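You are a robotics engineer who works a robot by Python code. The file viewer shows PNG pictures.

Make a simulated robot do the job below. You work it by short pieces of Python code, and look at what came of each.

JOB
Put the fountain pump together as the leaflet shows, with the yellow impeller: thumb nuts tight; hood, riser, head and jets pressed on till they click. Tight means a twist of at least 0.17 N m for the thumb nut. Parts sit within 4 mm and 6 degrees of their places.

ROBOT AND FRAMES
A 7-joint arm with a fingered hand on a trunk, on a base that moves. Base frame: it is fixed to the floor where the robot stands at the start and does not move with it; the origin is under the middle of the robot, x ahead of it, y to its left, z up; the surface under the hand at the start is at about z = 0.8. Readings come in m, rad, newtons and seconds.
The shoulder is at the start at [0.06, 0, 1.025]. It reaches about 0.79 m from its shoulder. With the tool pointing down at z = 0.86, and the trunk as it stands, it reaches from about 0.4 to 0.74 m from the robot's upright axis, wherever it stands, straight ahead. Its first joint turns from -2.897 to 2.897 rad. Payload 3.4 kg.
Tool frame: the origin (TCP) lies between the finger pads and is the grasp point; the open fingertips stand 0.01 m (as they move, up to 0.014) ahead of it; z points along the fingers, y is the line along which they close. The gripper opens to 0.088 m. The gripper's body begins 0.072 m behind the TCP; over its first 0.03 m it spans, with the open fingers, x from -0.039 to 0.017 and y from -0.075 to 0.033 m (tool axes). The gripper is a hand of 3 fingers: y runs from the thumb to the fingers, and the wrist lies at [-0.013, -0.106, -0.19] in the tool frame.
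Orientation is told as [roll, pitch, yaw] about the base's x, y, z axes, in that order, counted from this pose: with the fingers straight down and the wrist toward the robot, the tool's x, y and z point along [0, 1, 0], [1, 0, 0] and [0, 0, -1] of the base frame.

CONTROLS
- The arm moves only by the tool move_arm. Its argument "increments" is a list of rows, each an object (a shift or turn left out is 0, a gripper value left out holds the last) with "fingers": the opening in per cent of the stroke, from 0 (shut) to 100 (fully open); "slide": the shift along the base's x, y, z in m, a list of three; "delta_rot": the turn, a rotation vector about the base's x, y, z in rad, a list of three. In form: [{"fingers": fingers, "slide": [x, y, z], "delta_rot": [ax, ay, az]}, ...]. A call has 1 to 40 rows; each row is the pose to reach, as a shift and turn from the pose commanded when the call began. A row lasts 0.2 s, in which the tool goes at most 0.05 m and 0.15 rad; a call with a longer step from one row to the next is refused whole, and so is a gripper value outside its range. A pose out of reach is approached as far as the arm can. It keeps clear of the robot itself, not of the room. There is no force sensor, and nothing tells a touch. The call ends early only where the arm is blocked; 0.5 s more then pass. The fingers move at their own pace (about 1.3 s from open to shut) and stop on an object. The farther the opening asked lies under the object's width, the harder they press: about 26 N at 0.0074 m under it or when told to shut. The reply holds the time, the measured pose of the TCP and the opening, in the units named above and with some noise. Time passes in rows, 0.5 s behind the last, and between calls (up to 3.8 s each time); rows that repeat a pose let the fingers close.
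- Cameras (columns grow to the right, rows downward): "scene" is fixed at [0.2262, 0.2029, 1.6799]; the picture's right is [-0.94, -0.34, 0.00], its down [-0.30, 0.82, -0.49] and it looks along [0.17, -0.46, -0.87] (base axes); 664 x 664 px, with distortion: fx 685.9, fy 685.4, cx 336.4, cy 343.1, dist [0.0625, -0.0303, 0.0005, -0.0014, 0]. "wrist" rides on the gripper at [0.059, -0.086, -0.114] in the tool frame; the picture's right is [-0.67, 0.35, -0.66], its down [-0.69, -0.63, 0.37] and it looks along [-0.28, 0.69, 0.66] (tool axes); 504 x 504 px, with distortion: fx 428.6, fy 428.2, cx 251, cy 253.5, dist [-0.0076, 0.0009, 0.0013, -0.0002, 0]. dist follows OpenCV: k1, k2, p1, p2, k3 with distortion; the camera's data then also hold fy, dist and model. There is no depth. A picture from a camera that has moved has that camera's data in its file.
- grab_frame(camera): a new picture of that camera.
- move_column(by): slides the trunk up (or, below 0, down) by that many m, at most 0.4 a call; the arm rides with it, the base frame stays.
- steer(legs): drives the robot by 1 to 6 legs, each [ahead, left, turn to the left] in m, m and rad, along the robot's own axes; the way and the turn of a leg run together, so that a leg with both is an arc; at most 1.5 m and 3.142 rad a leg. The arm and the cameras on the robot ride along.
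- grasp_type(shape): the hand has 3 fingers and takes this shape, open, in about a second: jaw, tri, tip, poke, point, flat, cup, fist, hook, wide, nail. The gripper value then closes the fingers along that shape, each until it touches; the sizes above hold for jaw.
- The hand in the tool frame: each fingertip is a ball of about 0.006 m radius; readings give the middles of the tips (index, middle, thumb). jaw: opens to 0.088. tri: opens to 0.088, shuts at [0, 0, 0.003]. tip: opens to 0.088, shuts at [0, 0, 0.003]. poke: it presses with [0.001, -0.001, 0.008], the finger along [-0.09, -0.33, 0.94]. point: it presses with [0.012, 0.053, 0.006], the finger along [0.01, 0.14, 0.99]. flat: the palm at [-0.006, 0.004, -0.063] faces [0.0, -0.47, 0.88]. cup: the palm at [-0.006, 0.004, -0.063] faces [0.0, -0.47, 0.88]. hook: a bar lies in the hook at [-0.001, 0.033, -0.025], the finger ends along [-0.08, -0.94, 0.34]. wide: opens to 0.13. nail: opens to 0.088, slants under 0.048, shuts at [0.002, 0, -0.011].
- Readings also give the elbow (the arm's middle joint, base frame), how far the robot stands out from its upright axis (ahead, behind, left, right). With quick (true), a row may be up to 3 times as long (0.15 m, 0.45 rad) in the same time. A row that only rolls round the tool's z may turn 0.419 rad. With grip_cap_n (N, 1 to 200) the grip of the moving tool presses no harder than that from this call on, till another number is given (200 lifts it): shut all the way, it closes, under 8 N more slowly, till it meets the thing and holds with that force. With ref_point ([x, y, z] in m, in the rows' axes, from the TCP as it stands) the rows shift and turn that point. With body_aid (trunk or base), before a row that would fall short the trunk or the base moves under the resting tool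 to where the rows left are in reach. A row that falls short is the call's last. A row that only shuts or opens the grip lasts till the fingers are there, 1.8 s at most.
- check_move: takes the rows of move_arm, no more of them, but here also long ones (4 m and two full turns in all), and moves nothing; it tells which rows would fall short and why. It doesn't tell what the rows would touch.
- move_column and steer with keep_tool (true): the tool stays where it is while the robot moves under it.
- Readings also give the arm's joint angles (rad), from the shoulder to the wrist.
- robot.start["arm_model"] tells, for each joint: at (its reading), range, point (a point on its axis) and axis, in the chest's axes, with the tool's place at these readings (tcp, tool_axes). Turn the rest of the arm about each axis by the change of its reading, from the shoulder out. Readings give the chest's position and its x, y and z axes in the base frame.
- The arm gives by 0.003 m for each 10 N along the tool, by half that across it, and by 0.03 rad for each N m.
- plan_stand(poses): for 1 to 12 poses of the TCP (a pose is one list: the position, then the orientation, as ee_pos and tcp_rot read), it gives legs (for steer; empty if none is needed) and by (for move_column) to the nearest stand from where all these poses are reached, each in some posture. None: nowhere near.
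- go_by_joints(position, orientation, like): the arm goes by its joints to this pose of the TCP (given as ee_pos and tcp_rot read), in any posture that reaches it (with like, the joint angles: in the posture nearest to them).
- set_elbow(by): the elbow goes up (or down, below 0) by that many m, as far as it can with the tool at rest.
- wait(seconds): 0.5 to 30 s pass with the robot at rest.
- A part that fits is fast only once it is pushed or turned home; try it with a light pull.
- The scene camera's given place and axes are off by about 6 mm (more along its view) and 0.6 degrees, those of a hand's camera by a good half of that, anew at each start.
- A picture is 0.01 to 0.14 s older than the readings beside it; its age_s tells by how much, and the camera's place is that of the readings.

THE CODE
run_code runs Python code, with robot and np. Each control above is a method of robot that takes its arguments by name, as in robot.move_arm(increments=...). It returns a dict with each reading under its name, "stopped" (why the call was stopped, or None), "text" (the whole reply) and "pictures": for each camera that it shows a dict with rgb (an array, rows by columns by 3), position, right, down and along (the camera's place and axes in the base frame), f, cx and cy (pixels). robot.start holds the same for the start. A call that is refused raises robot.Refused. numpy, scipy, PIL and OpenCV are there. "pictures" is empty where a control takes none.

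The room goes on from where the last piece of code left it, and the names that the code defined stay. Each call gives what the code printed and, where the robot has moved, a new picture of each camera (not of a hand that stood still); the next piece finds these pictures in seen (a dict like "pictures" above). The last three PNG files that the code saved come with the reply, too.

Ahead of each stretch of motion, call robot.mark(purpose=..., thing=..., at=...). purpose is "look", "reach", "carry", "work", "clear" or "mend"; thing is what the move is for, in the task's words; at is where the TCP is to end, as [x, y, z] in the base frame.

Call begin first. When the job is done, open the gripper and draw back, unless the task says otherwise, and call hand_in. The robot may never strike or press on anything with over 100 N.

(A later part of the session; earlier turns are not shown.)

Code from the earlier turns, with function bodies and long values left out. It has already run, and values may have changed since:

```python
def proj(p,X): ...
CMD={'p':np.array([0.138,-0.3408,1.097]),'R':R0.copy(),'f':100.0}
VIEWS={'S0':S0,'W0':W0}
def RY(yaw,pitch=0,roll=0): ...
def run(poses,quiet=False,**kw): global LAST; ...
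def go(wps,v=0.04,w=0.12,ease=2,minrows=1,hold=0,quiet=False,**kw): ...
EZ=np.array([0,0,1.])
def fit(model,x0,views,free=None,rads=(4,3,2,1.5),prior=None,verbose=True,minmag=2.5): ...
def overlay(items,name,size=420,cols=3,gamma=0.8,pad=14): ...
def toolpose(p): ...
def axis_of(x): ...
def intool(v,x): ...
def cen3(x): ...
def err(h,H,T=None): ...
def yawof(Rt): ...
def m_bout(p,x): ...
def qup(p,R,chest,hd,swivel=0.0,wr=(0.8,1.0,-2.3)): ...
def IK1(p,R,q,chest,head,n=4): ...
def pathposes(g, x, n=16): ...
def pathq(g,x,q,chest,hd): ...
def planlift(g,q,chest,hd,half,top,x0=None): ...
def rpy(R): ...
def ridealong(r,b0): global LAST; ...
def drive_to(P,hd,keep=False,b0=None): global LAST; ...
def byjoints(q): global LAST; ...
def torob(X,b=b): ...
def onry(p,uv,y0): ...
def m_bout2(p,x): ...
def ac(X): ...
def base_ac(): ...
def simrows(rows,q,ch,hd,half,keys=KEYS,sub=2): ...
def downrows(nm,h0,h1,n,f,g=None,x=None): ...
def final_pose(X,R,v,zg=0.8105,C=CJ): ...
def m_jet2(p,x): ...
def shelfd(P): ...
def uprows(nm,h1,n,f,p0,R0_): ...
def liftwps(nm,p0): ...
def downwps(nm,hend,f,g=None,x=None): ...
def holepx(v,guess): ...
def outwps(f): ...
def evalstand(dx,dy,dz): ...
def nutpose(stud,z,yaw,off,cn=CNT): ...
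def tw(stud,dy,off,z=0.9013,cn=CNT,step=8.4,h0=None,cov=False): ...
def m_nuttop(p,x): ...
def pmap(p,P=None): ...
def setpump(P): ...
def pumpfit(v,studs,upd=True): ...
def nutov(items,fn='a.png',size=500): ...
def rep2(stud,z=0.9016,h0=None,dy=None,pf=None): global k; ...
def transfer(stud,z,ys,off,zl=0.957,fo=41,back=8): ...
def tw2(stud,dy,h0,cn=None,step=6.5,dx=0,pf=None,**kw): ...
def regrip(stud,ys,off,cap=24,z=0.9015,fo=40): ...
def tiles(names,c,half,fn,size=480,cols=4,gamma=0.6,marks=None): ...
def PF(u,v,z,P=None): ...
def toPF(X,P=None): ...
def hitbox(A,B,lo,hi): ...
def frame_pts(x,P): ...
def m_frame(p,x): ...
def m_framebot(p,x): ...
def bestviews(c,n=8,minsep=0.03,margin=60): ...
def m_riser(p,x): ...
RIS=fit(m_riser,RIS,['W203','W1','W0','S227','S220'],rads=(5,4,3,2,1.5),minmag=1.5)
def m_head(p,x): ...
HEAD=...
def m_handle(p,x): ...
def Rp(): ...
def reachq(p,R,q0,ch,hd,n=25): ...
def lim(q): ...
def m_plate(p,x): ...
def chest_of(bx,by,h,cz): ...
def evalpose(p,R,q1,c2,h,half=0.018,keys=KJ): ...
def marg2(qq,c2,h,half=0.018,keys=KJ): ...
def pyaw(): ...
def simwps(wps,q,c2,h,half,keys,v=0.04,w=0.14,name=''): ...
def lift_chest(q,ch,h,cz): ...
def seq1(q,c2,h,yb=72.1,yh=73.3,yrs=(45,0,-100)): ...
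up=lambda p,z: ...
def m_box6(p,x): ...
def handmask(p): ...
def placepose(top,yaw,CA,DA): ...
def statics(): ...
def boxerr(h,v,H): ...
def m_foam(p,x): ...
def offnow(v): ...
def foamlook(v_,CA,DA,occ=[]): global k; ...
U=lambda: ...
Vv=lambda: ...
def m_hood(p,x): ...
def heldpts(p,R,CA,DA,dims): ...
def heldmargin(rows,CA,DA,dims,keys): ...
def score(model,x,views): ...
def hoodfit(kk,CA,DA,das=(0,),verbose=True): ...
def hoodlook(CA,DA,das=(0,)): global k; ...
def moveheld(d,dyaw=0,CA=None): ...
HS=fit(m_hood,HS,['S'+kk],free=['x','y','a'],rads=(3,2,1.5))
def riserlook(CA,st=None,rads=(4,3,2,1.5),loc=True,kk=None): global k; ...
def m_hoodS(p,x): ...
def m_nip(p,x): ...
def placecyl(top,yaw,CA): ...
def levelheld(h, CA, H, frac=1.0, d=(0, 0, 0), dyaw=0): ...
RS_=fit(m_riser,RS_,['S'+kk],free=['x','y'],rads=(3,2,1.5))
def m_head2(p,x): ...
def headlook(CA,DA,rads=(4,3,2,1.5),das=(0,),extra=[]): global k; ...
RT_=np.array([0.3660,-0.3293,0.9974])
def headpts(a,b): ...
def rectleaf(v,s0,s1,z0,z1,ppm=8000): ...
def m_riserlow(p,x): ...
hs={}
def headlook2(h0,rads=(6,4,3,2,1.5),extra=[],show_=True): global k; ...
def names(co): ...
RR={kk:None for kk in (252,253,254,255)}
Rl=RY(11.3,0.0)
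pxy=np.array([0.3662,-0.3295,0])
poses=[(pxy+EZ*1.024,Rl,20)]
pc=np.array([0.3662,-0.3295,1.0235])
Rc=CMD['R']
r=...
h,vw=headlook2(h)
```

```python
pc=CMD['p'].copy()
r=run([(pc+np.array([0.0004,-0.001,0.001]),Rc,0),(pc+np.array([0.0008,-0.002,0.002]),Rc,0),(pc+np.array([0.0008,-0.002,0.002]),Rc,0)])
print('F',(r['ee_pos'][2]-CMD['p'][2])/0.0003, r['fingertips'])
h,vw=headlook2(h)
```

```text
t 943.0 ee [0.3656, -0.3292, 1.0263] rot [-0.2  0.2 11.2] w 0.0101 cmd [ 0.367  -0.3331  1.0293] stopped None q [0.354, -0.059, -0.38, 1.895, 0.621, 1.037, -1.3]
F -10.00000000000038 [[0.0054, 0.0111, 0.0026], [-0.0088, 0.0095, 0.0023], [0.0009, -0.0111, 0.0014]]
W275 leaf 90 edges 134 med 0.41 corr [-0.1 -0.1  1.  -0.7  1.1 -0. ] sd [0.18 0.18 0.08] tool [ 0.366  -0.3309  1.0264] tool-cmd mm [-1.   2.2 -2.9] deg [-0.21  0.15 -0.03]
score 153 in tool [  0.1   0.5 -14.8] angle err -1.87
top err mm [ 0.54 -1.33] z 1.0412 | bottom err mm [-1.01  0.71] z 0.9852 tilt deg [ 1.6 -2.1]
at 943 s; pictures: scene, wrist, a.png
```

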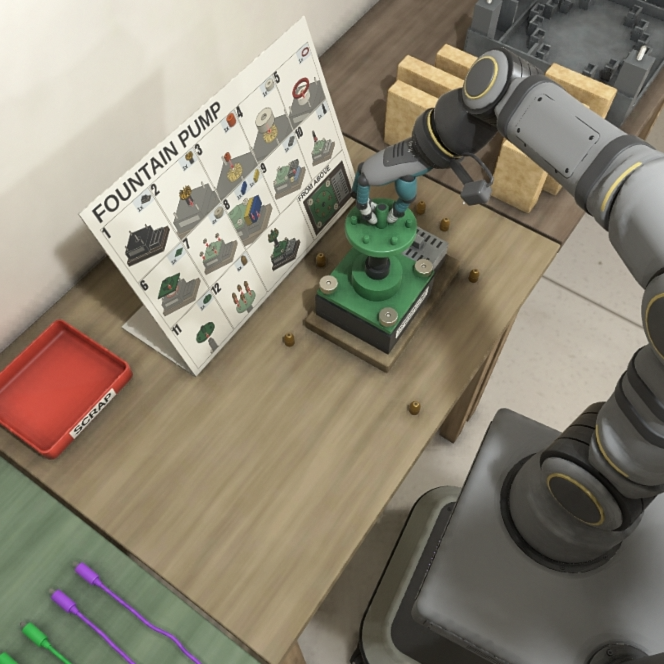

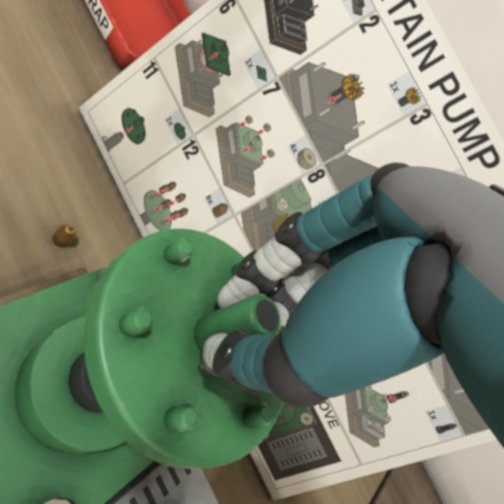

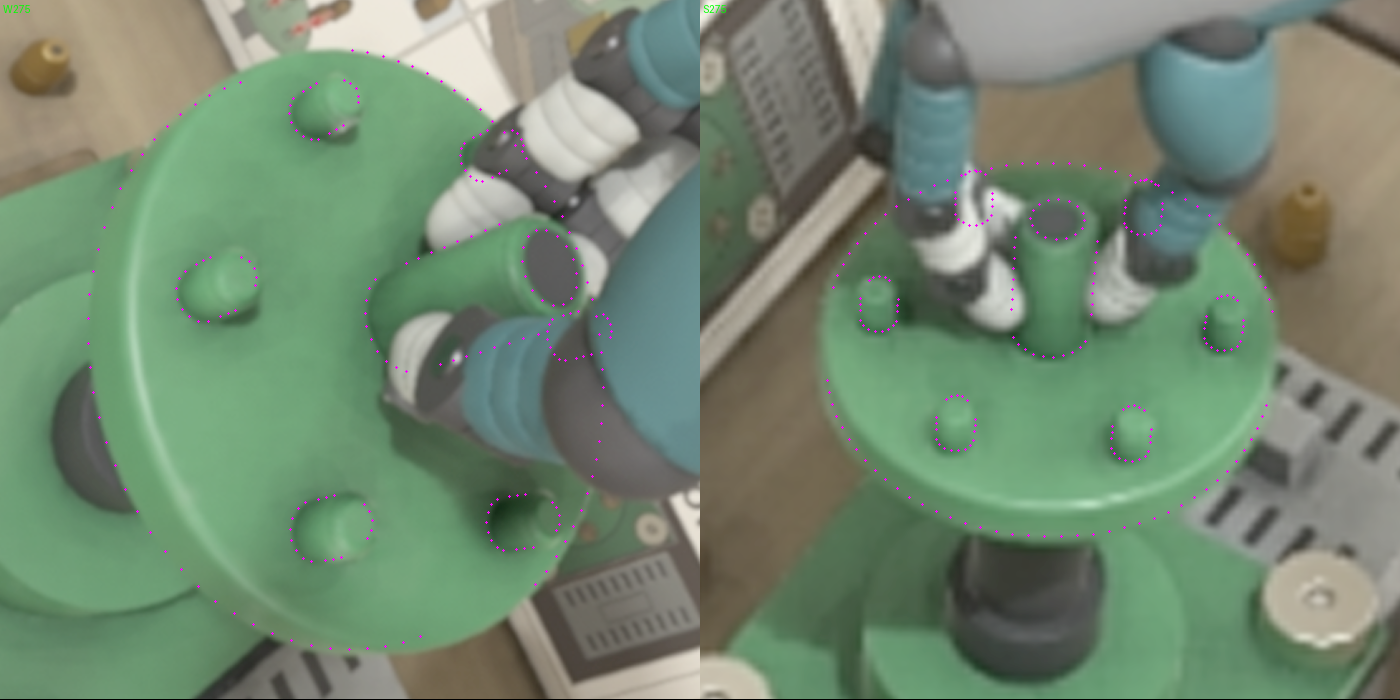

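```python
robot.mark(purpose='work',thing='head',at=[0.365,-0.329,1.027])
cz=1.030; cc=np.array([0.3660,-0.3310,cz]); dd=np.array([0.001,-0.0021,0])
poses=[]
for s_ in (-1,-1,1,1,-1,-1,0,0):
    poses.append((cc+s_*dd,Rc,0))
r=run(poses)
print('F',(r['ee_pos'][2]-CMD['p'][2])/0.0003, r['fingertips'])
h,vw=headlook2(h)
```

```text
t 944.7 ee [0.3651, -0.3291, 1.0288] rot [-0.2  0.1 11.2] w 0.0101 cmd [ 0.366 -0.331  1.03 ] stopped None q [0.353, -0.07, -0.379, 1.902, 0.614, 1.037, -1.293]
F -4.0000000000003 [[0.0054, 0.0111, 0.0026], [-0.0104, 0.0093, 0.0029], [-0.0003, -0.0121, 0.0015]]
W276 leaf 90 edges 130 med 0.37 corr [-0.1 -0.1  0.2 -0.2  1.2 -0.2] sd [0.17 0.18 0.08] tool [ 0.3655 -0.3294  1.0279] tool-cmd mm [-0.5  1.6 -2.1] deg [-0.2   0.11 -0.04]
score 143 in tool [ -0.6   0.7 -14.4] angle err -1.32
top err mm [ 0.36 -0.47] z 1.0423 | bottom err mm [-1.15  0.59] z 0.9863 tilt deg [ 1.5 -1.1]
at 945 s; pictures: scene, wrist, a.png
```

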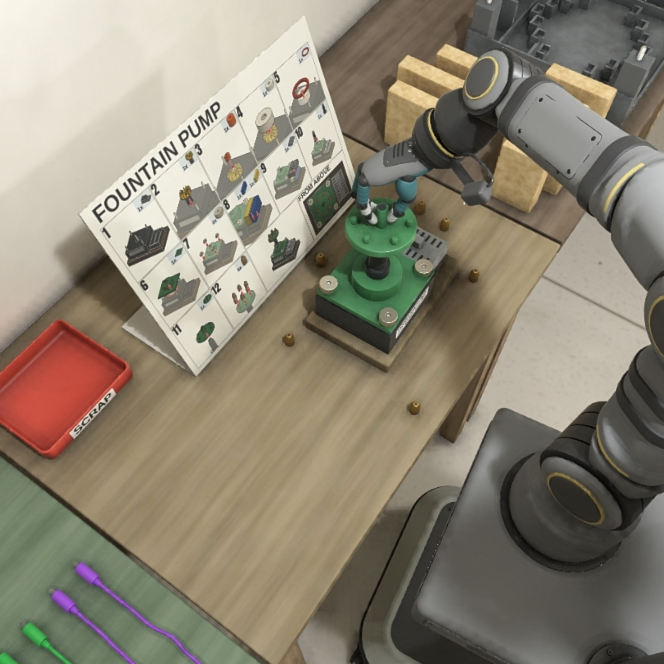

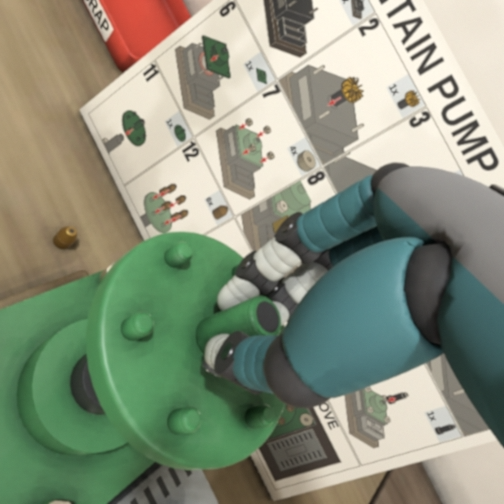

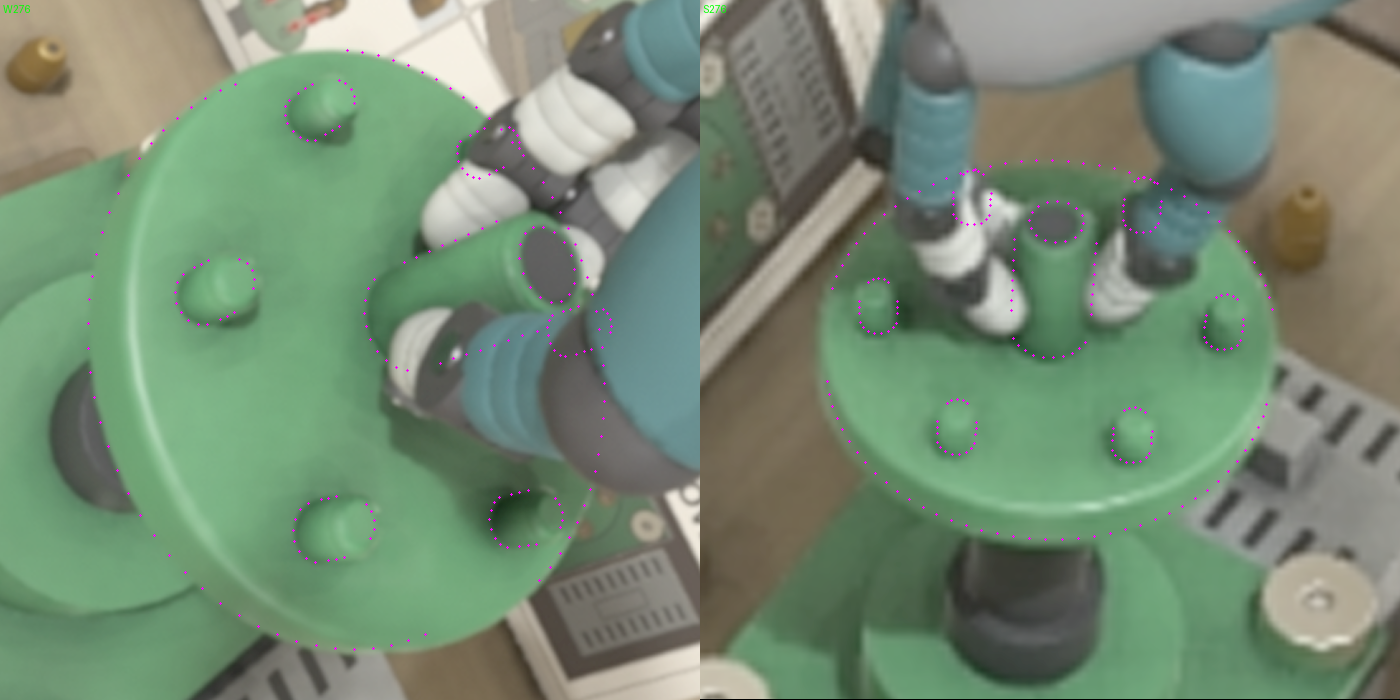

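```python
robot.mark(purpose='mend',thing='head',at=[0.365,-0.329,1.046])
cc=np.array([0.3655,-0.3305,0]); poses=[]
N_=12
for i in range(N_):
    a_=2*np.pi*(i+1)/6; rr=0.003*min(1,(i+1)/2)
    poses.append((cc+np.array([rr*np.cos(a_),rr*np.sin(a_),1.032+0.0045*(i+1)/N_]),Rc,0))
poses.append((cc+EZ*1.0365,Rc,0))
r=run(poses,grip_cap_n=14)
print('F',(r['ee_pos'][2]-CMD['p'][2])/0.0003, r['fingertips'])
h=dict(h,z=h['z']+(r['ee_pos'][2]-1.028)+0.001)
h,vw=headlook2(h)
```

```text
t 947.8 ee [0.3645, -0.3288, 1.0373] rot [-0.2  0.1 11.2] w 0.0079 cmd [ 0.3655 -0.3305  1.0365] stopped None q [0.351, -0.072, -0.379, 1.878, 0.606, 1.056, -1.276]
F 2.6666666666671133 [[0.0059, 0.0098, 0.0032], [-0.0104, 0.0093, 0.0029], [-0.0009, -0.0109, 0.0015]]
W277 leaf 90 edges 138 med 0.37 corr [ 0.4  0.1  1.2 -0.7  1.4  0. ] sd [0.18 0.19 0.08] tool [ 0.3656 -0.3305  1.0363] tool-cmd mm [ 0.1  0.  -0.2] deg [-0.25  0.03 -0.03]
score 152 in tool [ -1.8   0.4 -14.1] angle err 3.05
top err mm [ 0.38 -2.78] z 1.0505 | bottom err mm [-0.88  0.51] z 0.9946 tilt deg [ 1.3 -3.4]
at 948 s; pictures: scene, wrist, a.png
```

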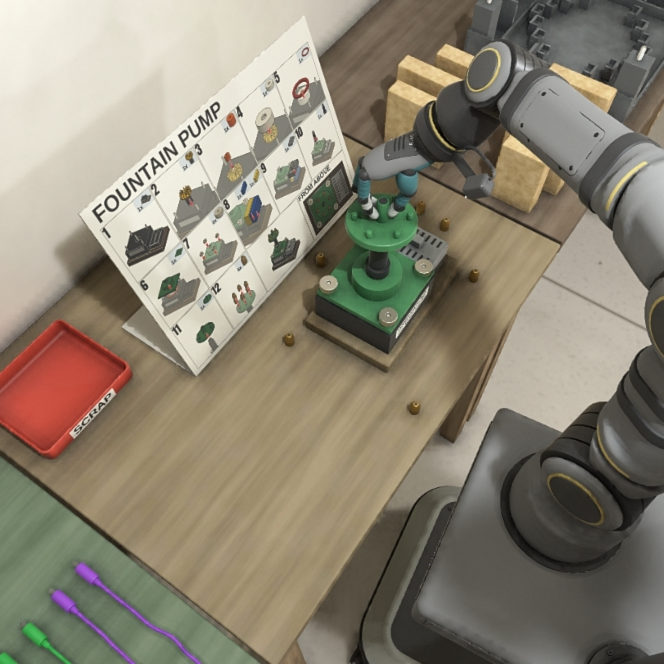

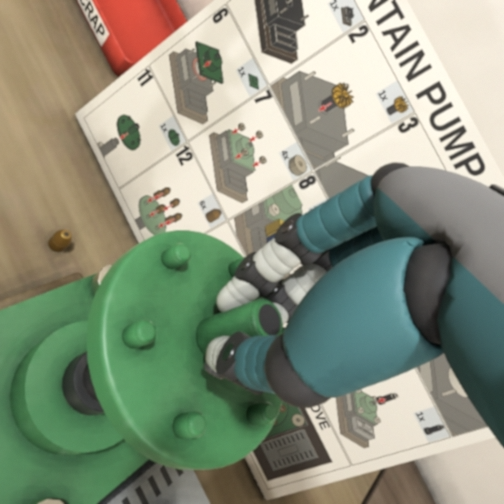

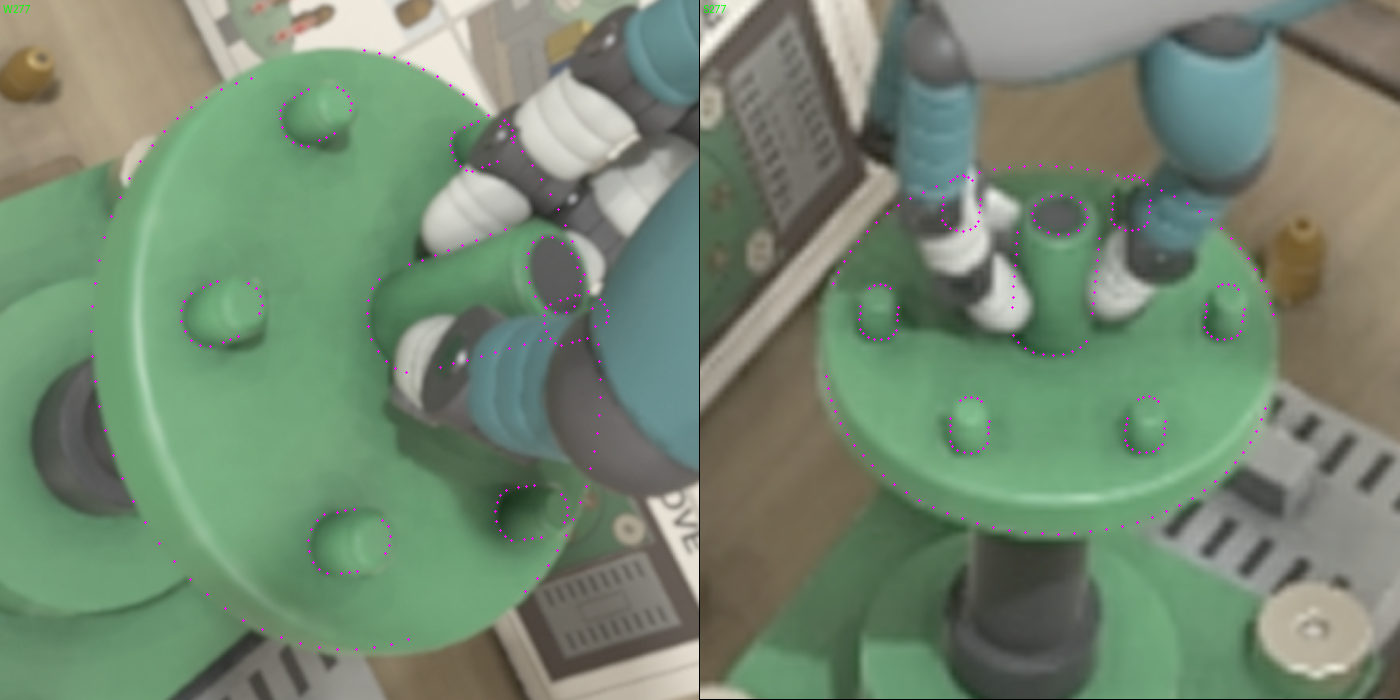

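```python
def seeing(P,maxd=0.5,names=None):
    out=[]
    for v,p in VIEWS.items():
        if v[0]!='W' or 'position' not in p: continue
        try: kk=int(v[1:])
        except: continue
        if names is not None and kk not in names: continue
        d=np.array(P)-np.array(p['position']); z=d@np.array(p['along'])
        if z<0.03: continue
        uv=proj(p,np.array(P))[0]
        if 15<uv[0]<490 and 15<uv[1]<490 and np.linalg.norm(d)<maxd: out.append((v,round(np.linalg.norm(d),3),round(np.degrees(np.arcsin(-d[2]/np.linalg.norm(d)))),round(np.degrees(np.arctan2(d[1],d[0])))))
    return out
print(HEAD)
A=seeing([RIS['x'],RIS['y'],0.877],0.4,range(0,251)); print(sorted(A,key=lambda a:a[1])[:25])
B=seeing([HEAD['x'],HEAD['y'],0.81],0.8,range(0,257)); print(sorted(B,key=lambda a:a[2])[:25])
```

```text
{'x': np.float64(0.3586127803910009), 'y': np.float64(0.04911835815736543), 'z': np.float64(0.8562515044920995), 'a': np.float64(0.38947142811767727), 'rbore': np.float64(0.004794373758911856), 'rt': np.float64(0.007705324386006961), 'ht': np.float64(0.030149718351097293), 'rd': np.float64(0.044137556115482), 'td': np.float64(0.010708183195853063), 'rc': np.float64(0.03384548347234189), 'rp': np.float64(0.0037357136209643245), 'hp': 0.009}
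[('W250', np.float64(0.135), 40, 3), ('W234', np.float64(0.206), 20, 51), ('W202', np.float64(0.209), 40, -173), ('W203', np.float64(0.209), 40, -173), ('W245', np.float64(0.209), 37, 94), ('W200', np.float64(0.212), 40, -173), ('W195', np.float64(0.213), 40, -173), ('W197', np.float64(0.213), 39, -174), ('W198', np.float64(0.213), 40, -174), ('W199', np.float64(0.213), 40, -173), ('W201', np.float64(0.213), 40, -174), ('W244', np.float64(0.213), 39, 97), ('W191', np.float64(0.214), 40, -173), ('W192', np.float64(0.214), 40, -173), ('W193', np.float64(0.214), 40, -173), ('W194', np.float64(0.214), 40, -173), ('W196', np.float64(0.214), 40, -173), ('W187', np.float64(0.215), 40, -173), ('W188', np.float64(0.215), 40, -174), ('W189', np.float64(0.215), 40, -174), ('W190', np.float64(0.215), 40, -174), ('W186', np.float64(0.217), 42, -175), ('W242', np.float64(0.255), 44, 104), ('W1', np.float64(0.301), 66, -56), ('W154', np.float64(0.313), 26, -156)]
[('W234', np.float64(0.598), 13, 66), ('W248', np.float64(0.583), 17, 79), ('W249', np.float64(0.584), 17, 79), ('W246', np.float64(0.586), 18, 79), ('W245', np.float64(0.588), 19, 79), ('W242', np.float64(0.612), 24, 82), ('W69', np.float64(0.459), 27, 77), ('W212', np.float64(0.449), 27, 74), ('W62', np.float64(0.467), 28, 77), ('W63', np.float64(0.464), 28, 77), ('W64', np.float64(0.461), 28, 77), ('W215', np.float64(0.436), 28, 72), ('W160', np.float64(0.61), 45, 84), ('W256', np.float64(0.181), 55, 34)]
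at 948 s; pictures: none, as the robot has not moved
```

```python
tiles(['W250','W234','W202','W245','W244','W191','W186','W154'],np.array([RIS['x'],RIS['y'],0.874]),0.022,'a.png',size=450,cols=4,gamma=0.6)
tiles(['W234','W248','W246','W69','W212','W215'],np.array([HEAD['x'],HEAD['y'],0.825]),0.055,'b.png',size=600,cols=3,gamma=0.7)
tiles(['W251','W252','W253','W254'],np.array([0.366,-0.3293,0.99]),0.03,'c.png',size=450,cols=4,gamma=0.6)
```

```text
at 948 s; pictures: a.png, b.png, c.png
```

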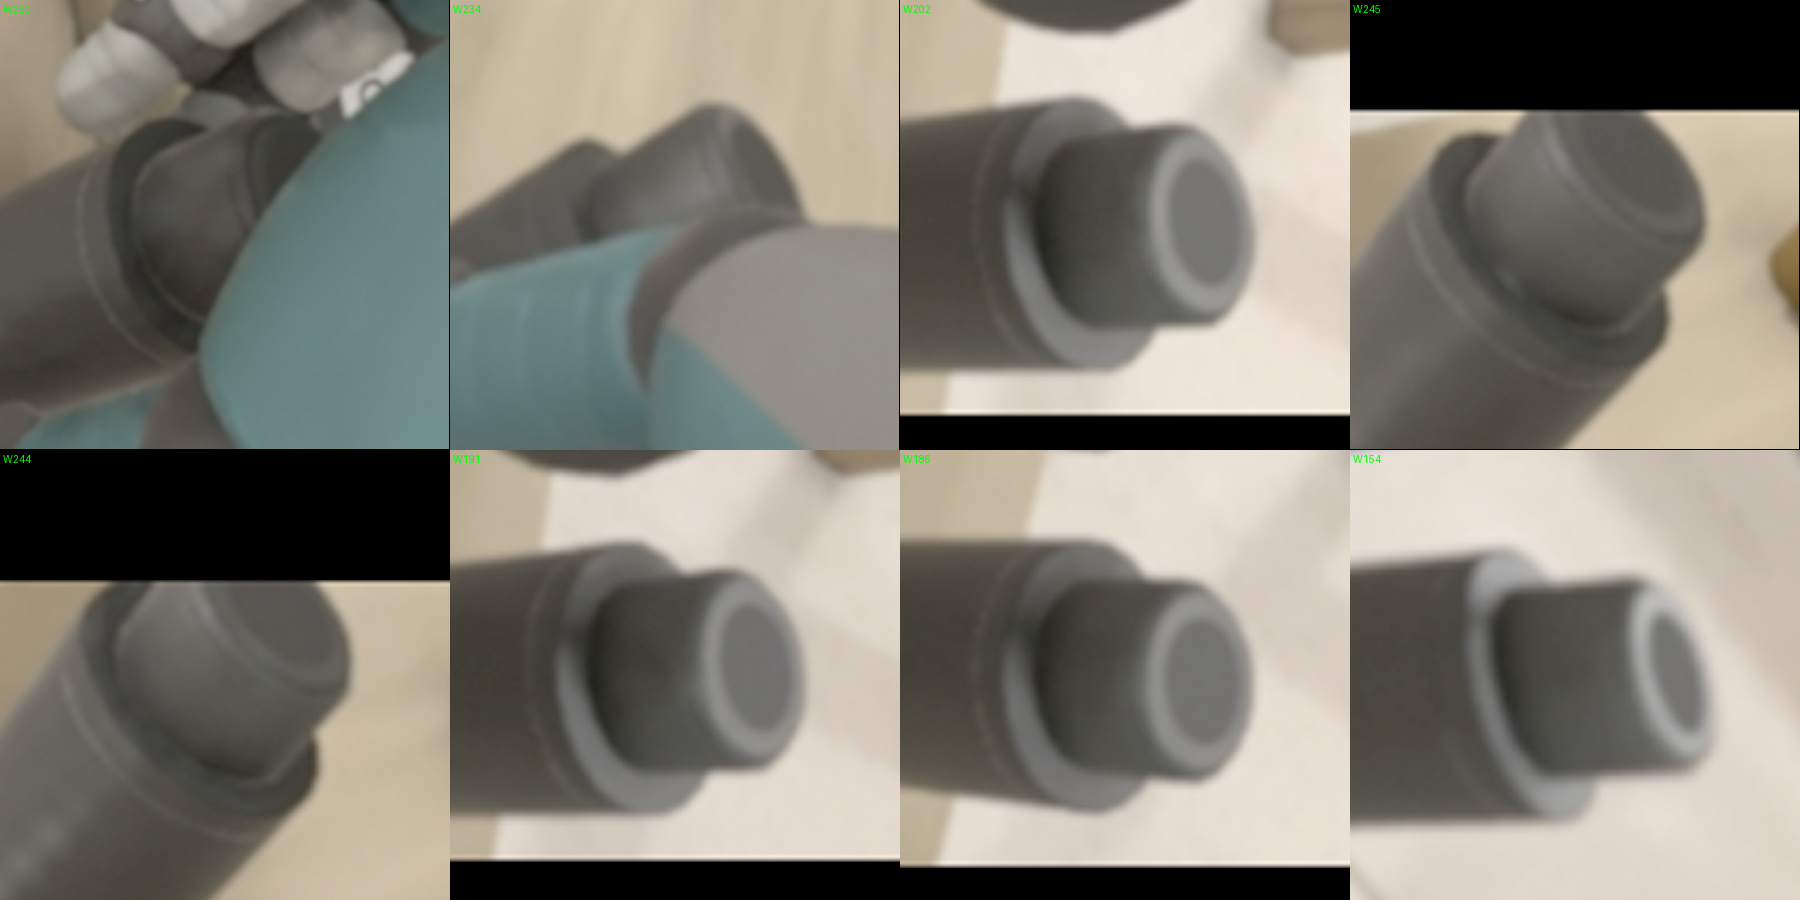

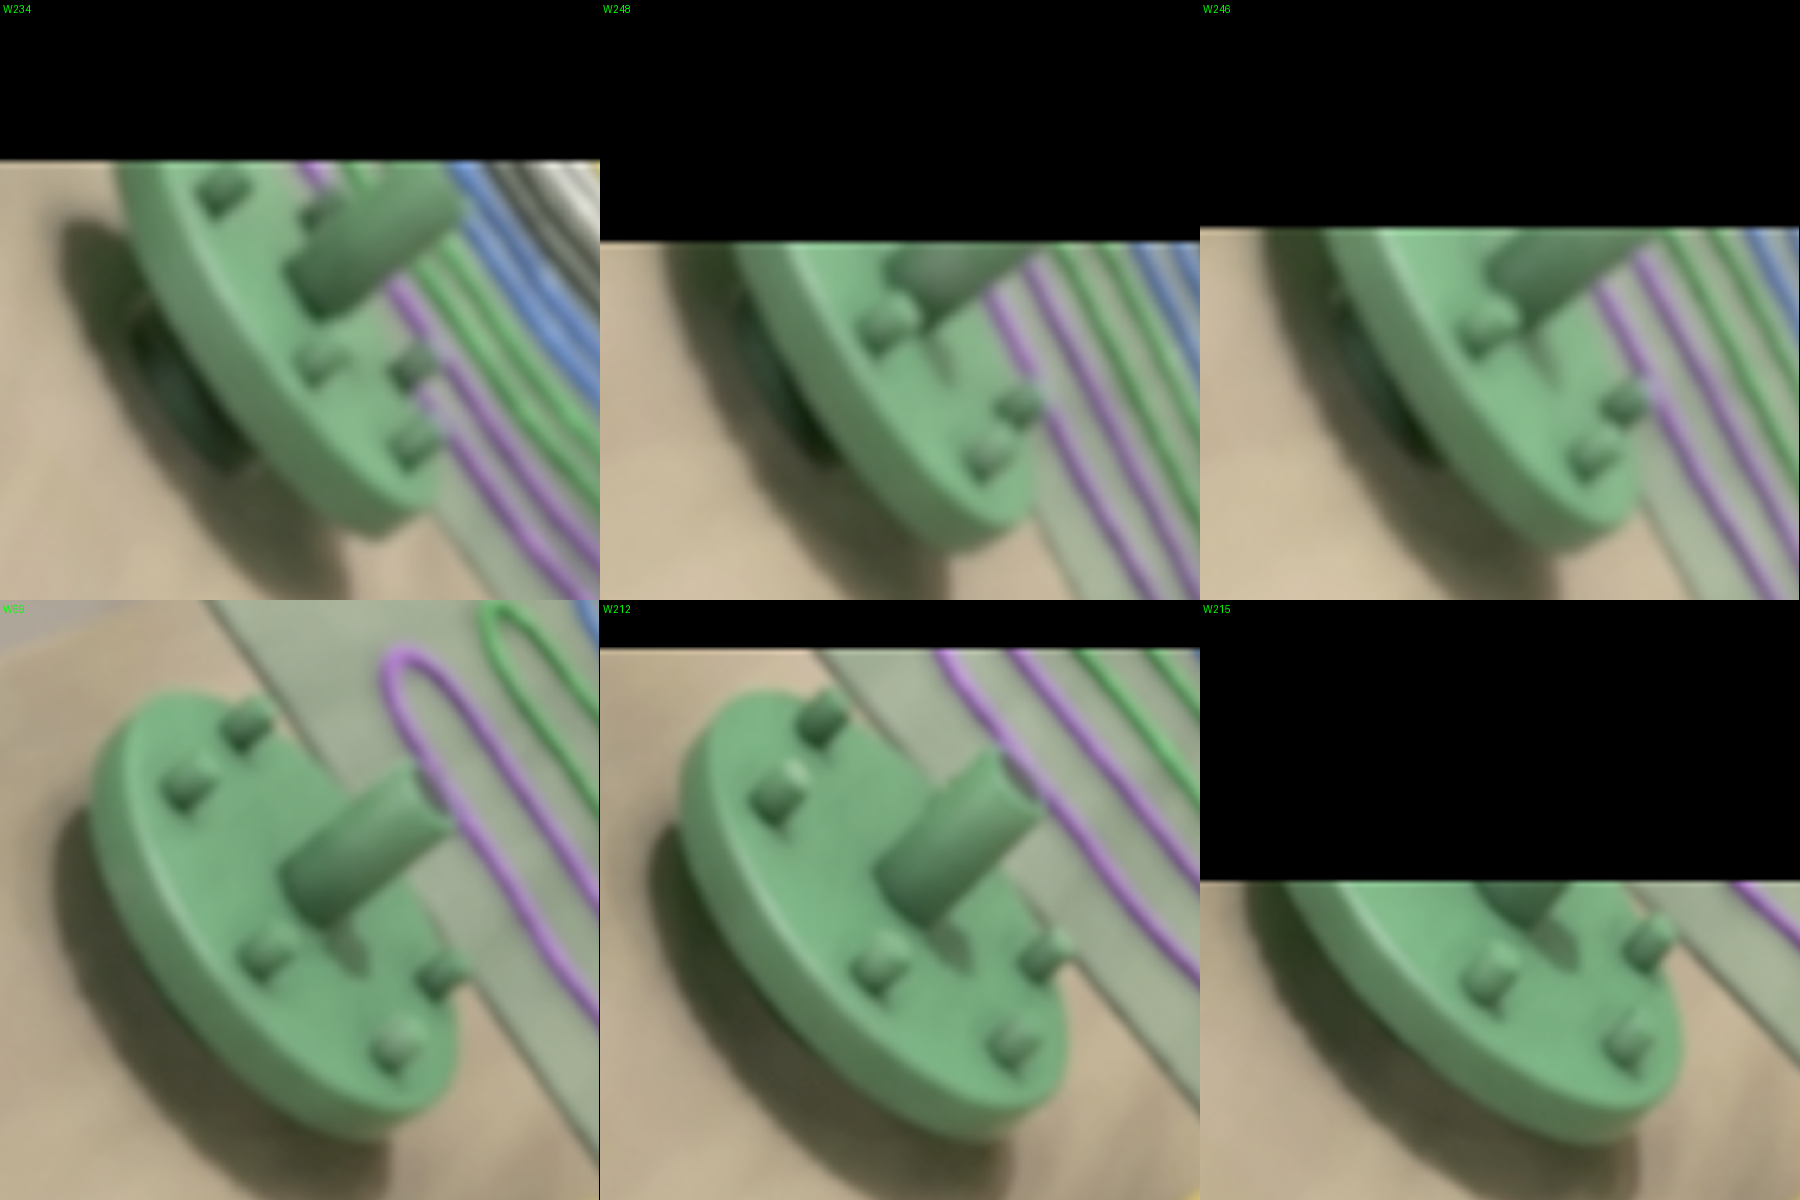

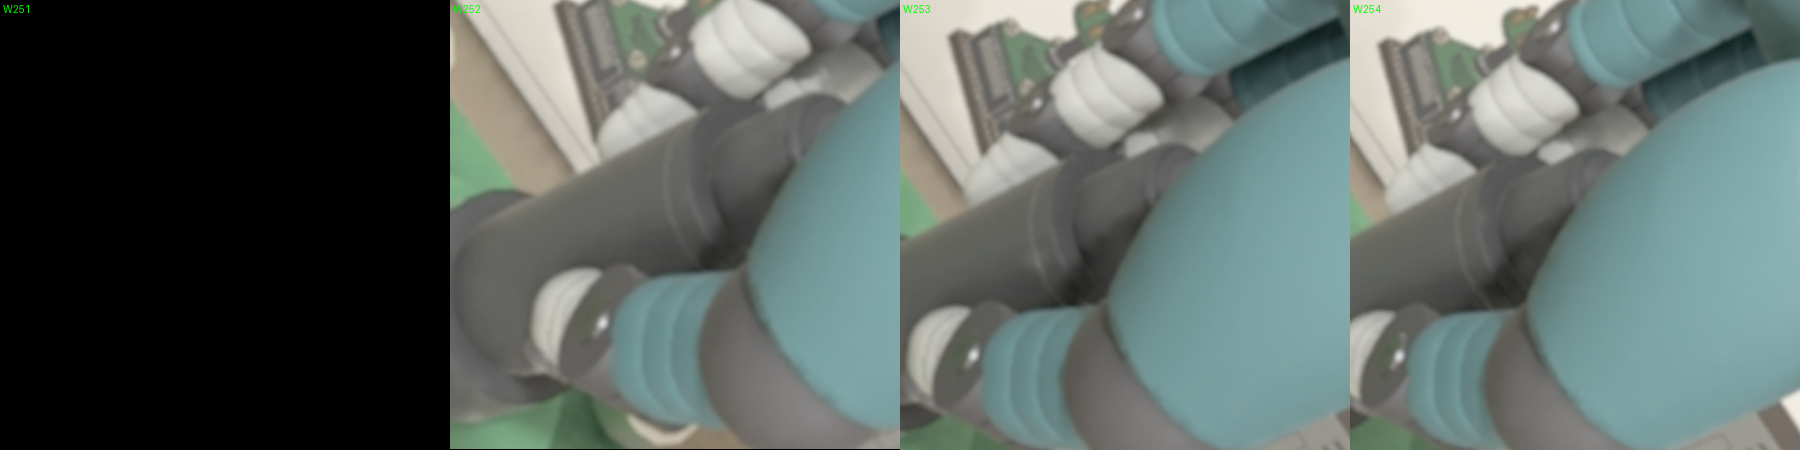

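```python
Sr=np.array(VIEWS['S273']['right']); Sd=np.array(VIEWS['S273']['down'])
x=fit(m_riser,dict(RS_,tx=0.,ty=0.,z=0.9974),['S256','S257'],free=['x','y'],rads=(2,1.5,1),minmag=1.5,verbose=False); print('riser scene only',np.round(1000*(cen3(x)-RT_),2), round(1000*(cen3(x)-RT_)@Sr,2))
x=fit(m_riser,dict(RS_,z=0.9974),['S256','S257'],free=['x','y','tx','ty'],rads=(2,1.5,1),minmag=1.5,verbose=False); err(x,0.0833,RT_); RSs=x
h268=dict(h,x=0.3649,y=-0.3288,z=1.0403,tx=0.,ty=0.,a=h['a']-np.radians(5.3))
for kk in (268,273,274):
    for vs in (['S%d'%kk],['W%d'%kk]):
        x=fit(m_head2,dict(h268),vs,free=['x','y','a'],rads=(3,2,1.5,1),minmag=1.5,verbose=False)
        d_=cen3(x)-RT_; d_[2]=0; print(kk,vs,np.round(1000*d_[:2],2),'right',round(1000*d_@Sr,2))
x=fit(m_head2,dict(h268),['S268'],free=['x','y','a'],rads=(3,2,1.5,1),minmag=1.5,verbose=False)
overlay([('S256',m_riser,RSs),('S268',m_head2,x)],'a.png',size=800,gamma=0.7,pad=10)
```

```text
riser scene only [-0.43  0.46  0.  ] 0.25
top err mm [-0.41  0.35] z 0.9974 | bottom err mm [-0.45  0.54] z 0.9141 tilt deg [ 0.  -0.1]
268 ['S268'] [-0.84  1.27] right 0.34
268 ['W268'] [-0.84  0.36] right 0.66
273 ['S273'] [-0.57  1.66] right -0.05
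273 ['W273'] [-0.48  0.7 ] right 0.2
274 ['S274'] [-0.55  1.12] right 0.13
274 ['W274'] [-0.34  0.28] right 0.22
at 948 s; pictures: a.png
```

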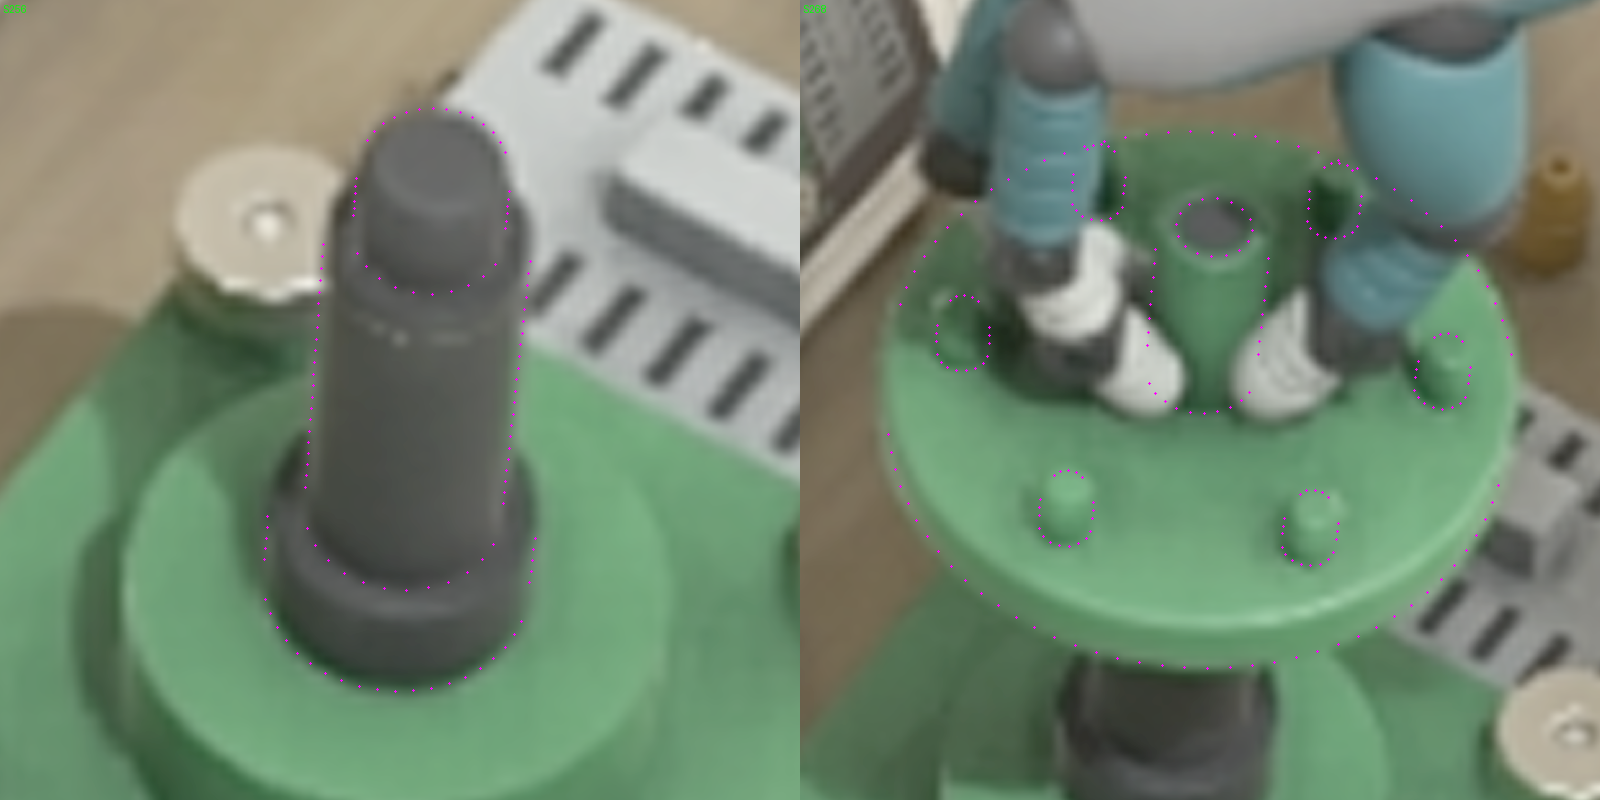

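```python
robot.mark(purpose='mend',thing='head',at=[0.365,-0.329,1.058])
cc=np.array([0.3650,-0.3290,0]); poses=[]
for z,dx,dy in [(1.039,0,0.001),(1.041,-0.001,0),(1.044,0,0),(1.050,0,0),(1.056,0,0),(1.059,0,0)]:
    poses.append((cc+np.array([dx,dy,z]),Rc,0))
CAe=intool(vw,h); DAe=h['a']-yawof(toolpose(VIEWS[vw])[1])
r=run(poses)
print('F',(r['ee_pos'][2]-CMD['p'][2])/0.0003, r['fingertips'])
PIN=RT_+np.array([-0.001,0.0006,0])   # where the socket's mouth measures when it is on the pin
h,CAe,DAe,vw=headlook(CAe,DAe,rads=(7,5,3,2,1.5)); err(h,0.056,PIN)
```

```text
t 949.4 ee [0.3645, -0.3254, 1.0599] rot [-0.2  0.1 11.2] w 0.0089 cmd [ 0.365 -0.329  1.059] stopped None q [0.347, -0.093, -0.37, 1.819, 0.572, 1.114, -1.215]
F 3.00000000000041 [[0.0039, 0.0115, 0.0028], [-0.0085, 0.0095, 0.0022], [0.0001, -0.0106, 0.0025]]
W278 leaf 90 edges 148 med 0.4 corr [ 0.1  0.7  0.4 -0.1  1.7  0.1] sd [0.18 0.2  0.09] tool [ 0.3647 -0.3273  1.06  ] tool-cmd mm [-0.3  1.7  1. ] deg [-0.21  0.1  -0.02]
score 156 in tool [ -1.6   0.2 -14.1] [-0.046  0.027 -0.999] da -54.94 angle err -1.13 tips [[3.9, 11.5, 2.8], [-8.5, 9.5, 2.2], [0.1, -10.6, 2.5]]
top err mm [ 0.27 -0.1 ] z 1.0741 | bottom err mm [-1.8   1.94] z 1.0182 tilt deg [ 2.1 -2.1]
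at 949 s; pictures: scene, wrist, a.png
```

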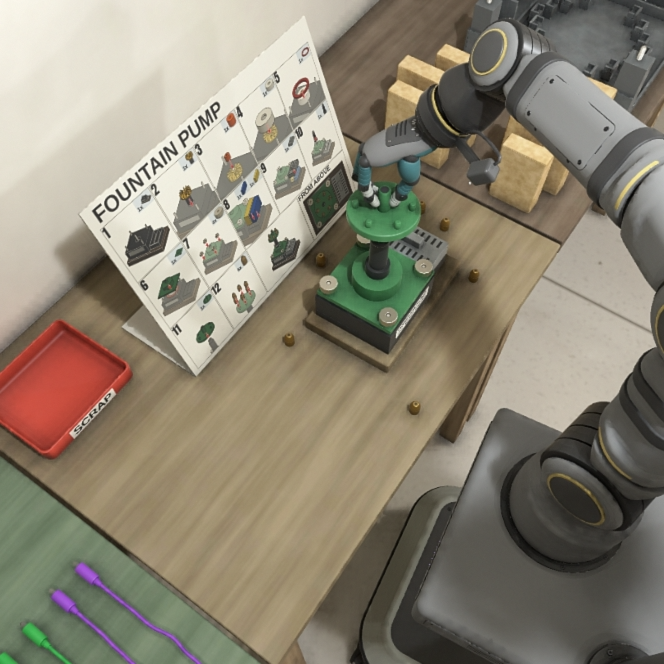

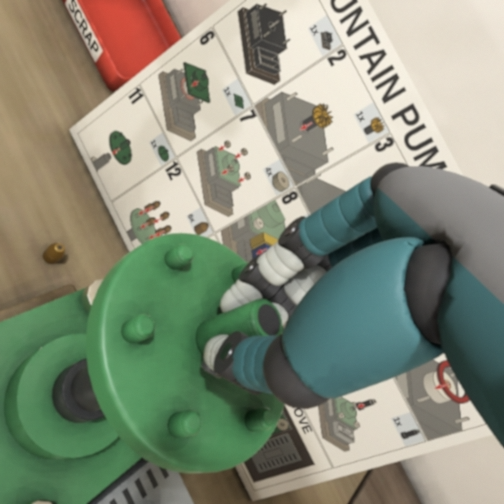

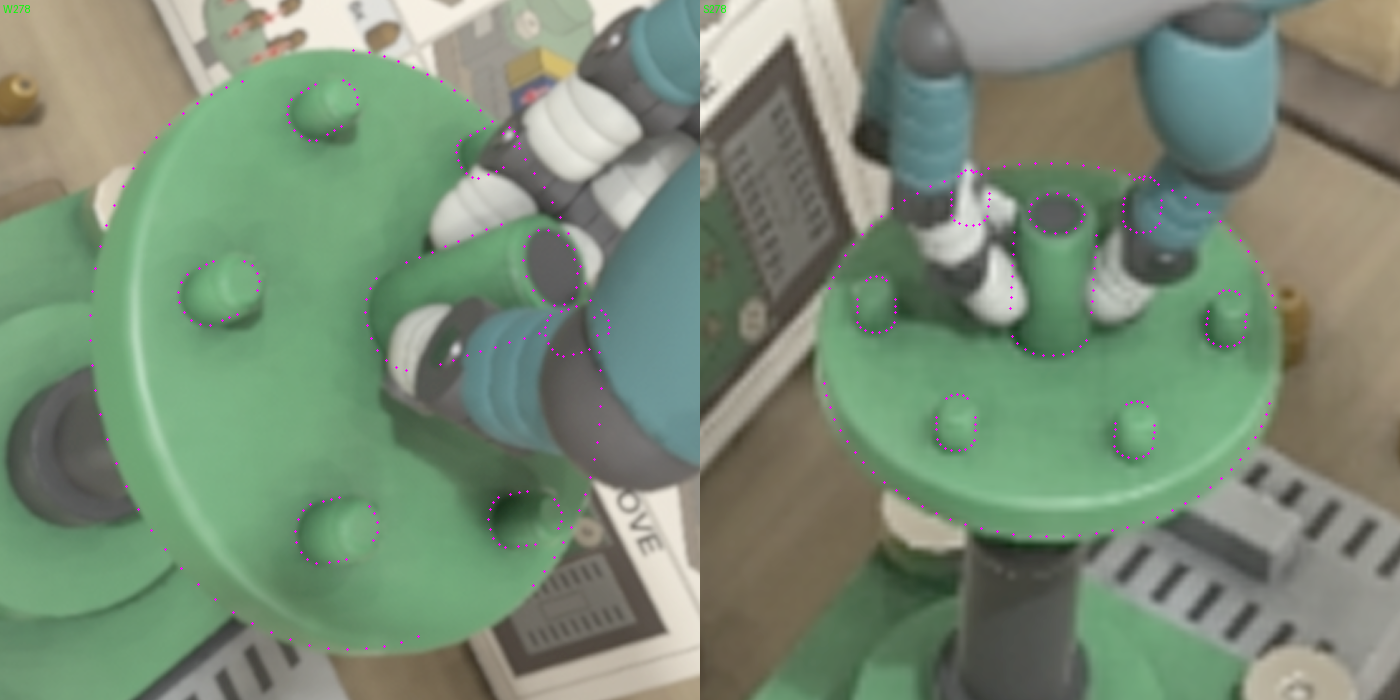

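```python
robot.mark(purpose='mend',thing='head',at=[0.363,-0.327,1.042])
e_=cen3(h)-0.056*axis_of(h)-PIN
p1_,R1_=levelheld(h,CAe,0.056,1.0,d=(-e_[0],-e_[1],0.003-e_[2]),dyaw=1.5)
print(p1_,np.degrees(rpy(R1_)))
r=go([(p1_,R1_,0)],v=0.006,w=0.03,minrows=4)
h,CAe,DAe,vw=headlook(CAe,DAe,rads=(5,3,2,1.5)); err(h,0.056,PIN)
```

```text
[ 0.3653 -0.3294  1.0412] [-2.4879 -1.6372 12.8359]
t 950.6 ee [0.3628, -0.326, 1.041] rot [-2.8 -1.9 12.7] w 0.0079 cmd [ 0.3653 -0.3294  1.0412] stopped None q [0.346, -0.117, -0.379, 1.915, 0.616, 1.028, -1.325]
W279 leaf 90 edges 142 med 0.41 corr [ 0.9  0.4  0.7 -0.   0.8 -0.7] sd [0.18 0.18 0.09] tool [ 0.3638 -0.3277  1.0411] tool-cmd mm [-1.4  1.7 -0.2] deg [-0.15 -0.24 -0.07]
score 177 in tool [ -1.6   0.4 -14.2] [-0.045  0.03  -0.999] da -55.37 angle err -0.07 tips [[3.9, 11.5, 2.8], [-10.4, 8.5, 3.0], [0.1, -10.6, 2.5]]
top err mm [-1.03  0.04] z 1.0553 | bottom err mm [-0.91 -0.06] z 0.9993 tilt deg [-0.1  0.1]
at 951 s; pictures: scene, wrist, a.png
```

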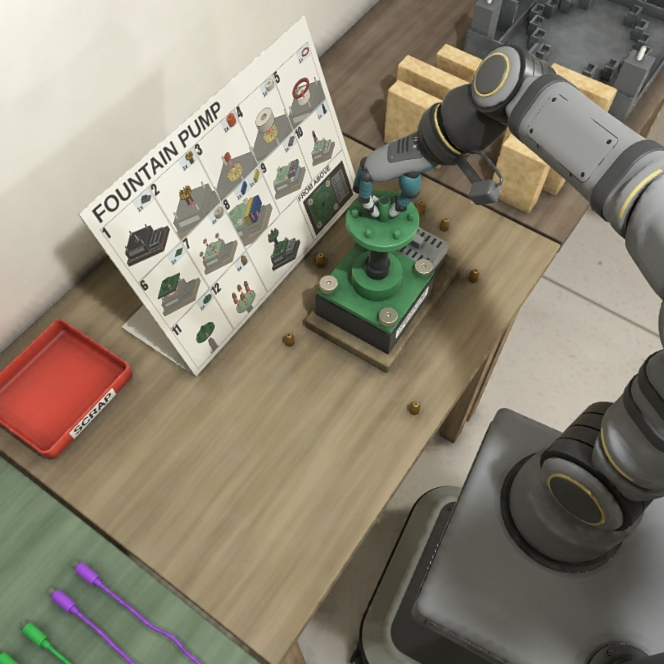

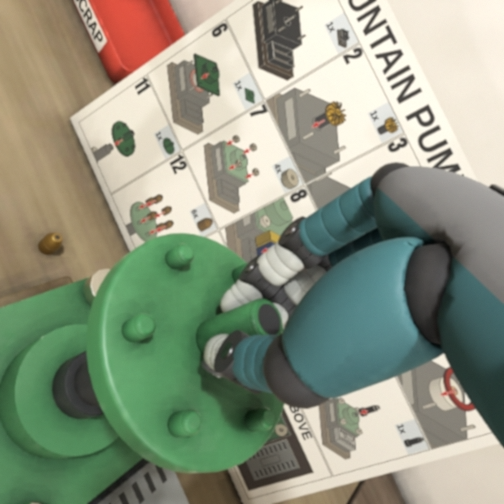

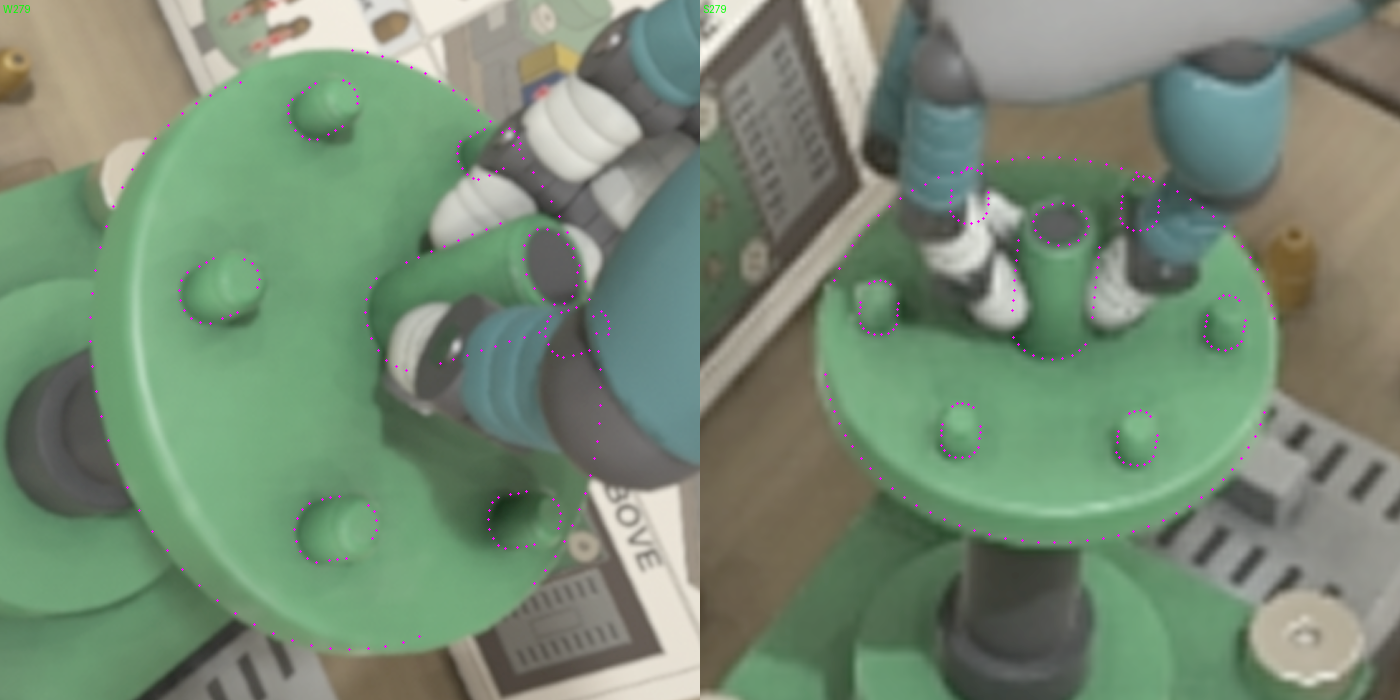

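```python
robot.mark(purpose='mend',thing='head',at=[0.365,-0.328,1.031])
pc=CMD['p']+np.array([0.0011,0.0001,0]); Rc=CMD['R']
poses=[(pc,Rc,0),(pc-EZ*0.0005,Rc,0)]+[(pc-EZ*d_,Rc,0) for d_ in (0.0015,0.003,0.005,0.007,0.009,0.010)]
r=run(poses)
print('F',(r['ee_pos'][2]-CMD['p'][2])/0.0003)
h,CAe,DAe,vw=headlook(CAe,DAe,rads=(5,3,2,1.5)); err(h,0.056,PIN)
```

```text
t 952.6 ee [0.3645, -0.3269, 1.0345] rot [-2.8 -1.9 12.6] w 0.0073 cmd [ 0.3664 -0.3293  1.0312] stopped None q [0.344, -0.108, -0.38, 1.93, 0.628, 1.007, -1.34]
F 10.96612118716441
W280 leaf 90 edges 140 med 0.4 corr [ 0.2 -0.3  0.  -0.8  0.9 -1.4] sd [0.17 0.18 0.08] tool [ 0.3649 -0.3277  1.0342] tool-cmd mm [-1.4  1.6  3. ] deg [-0.18 -0.25 -0.14]
score 163 in tool [ -2.    0.6 -14.6] [-0.051  0.036 -0.998] da -53.75 angle err 1.49 tips [[3.9, 11.5, 2.8], [-10.4, 8.5, 3.0], [-1.3, -11.1, 1.6]]
top err mm [ 0.31 -0.23] z 1.0489 | bottom err mm [ 0.06 -0.06] z 0.9929 tilt deg [ 0.3 -0.2]
at 953 s; pictures: scene, wrist, a.png
```

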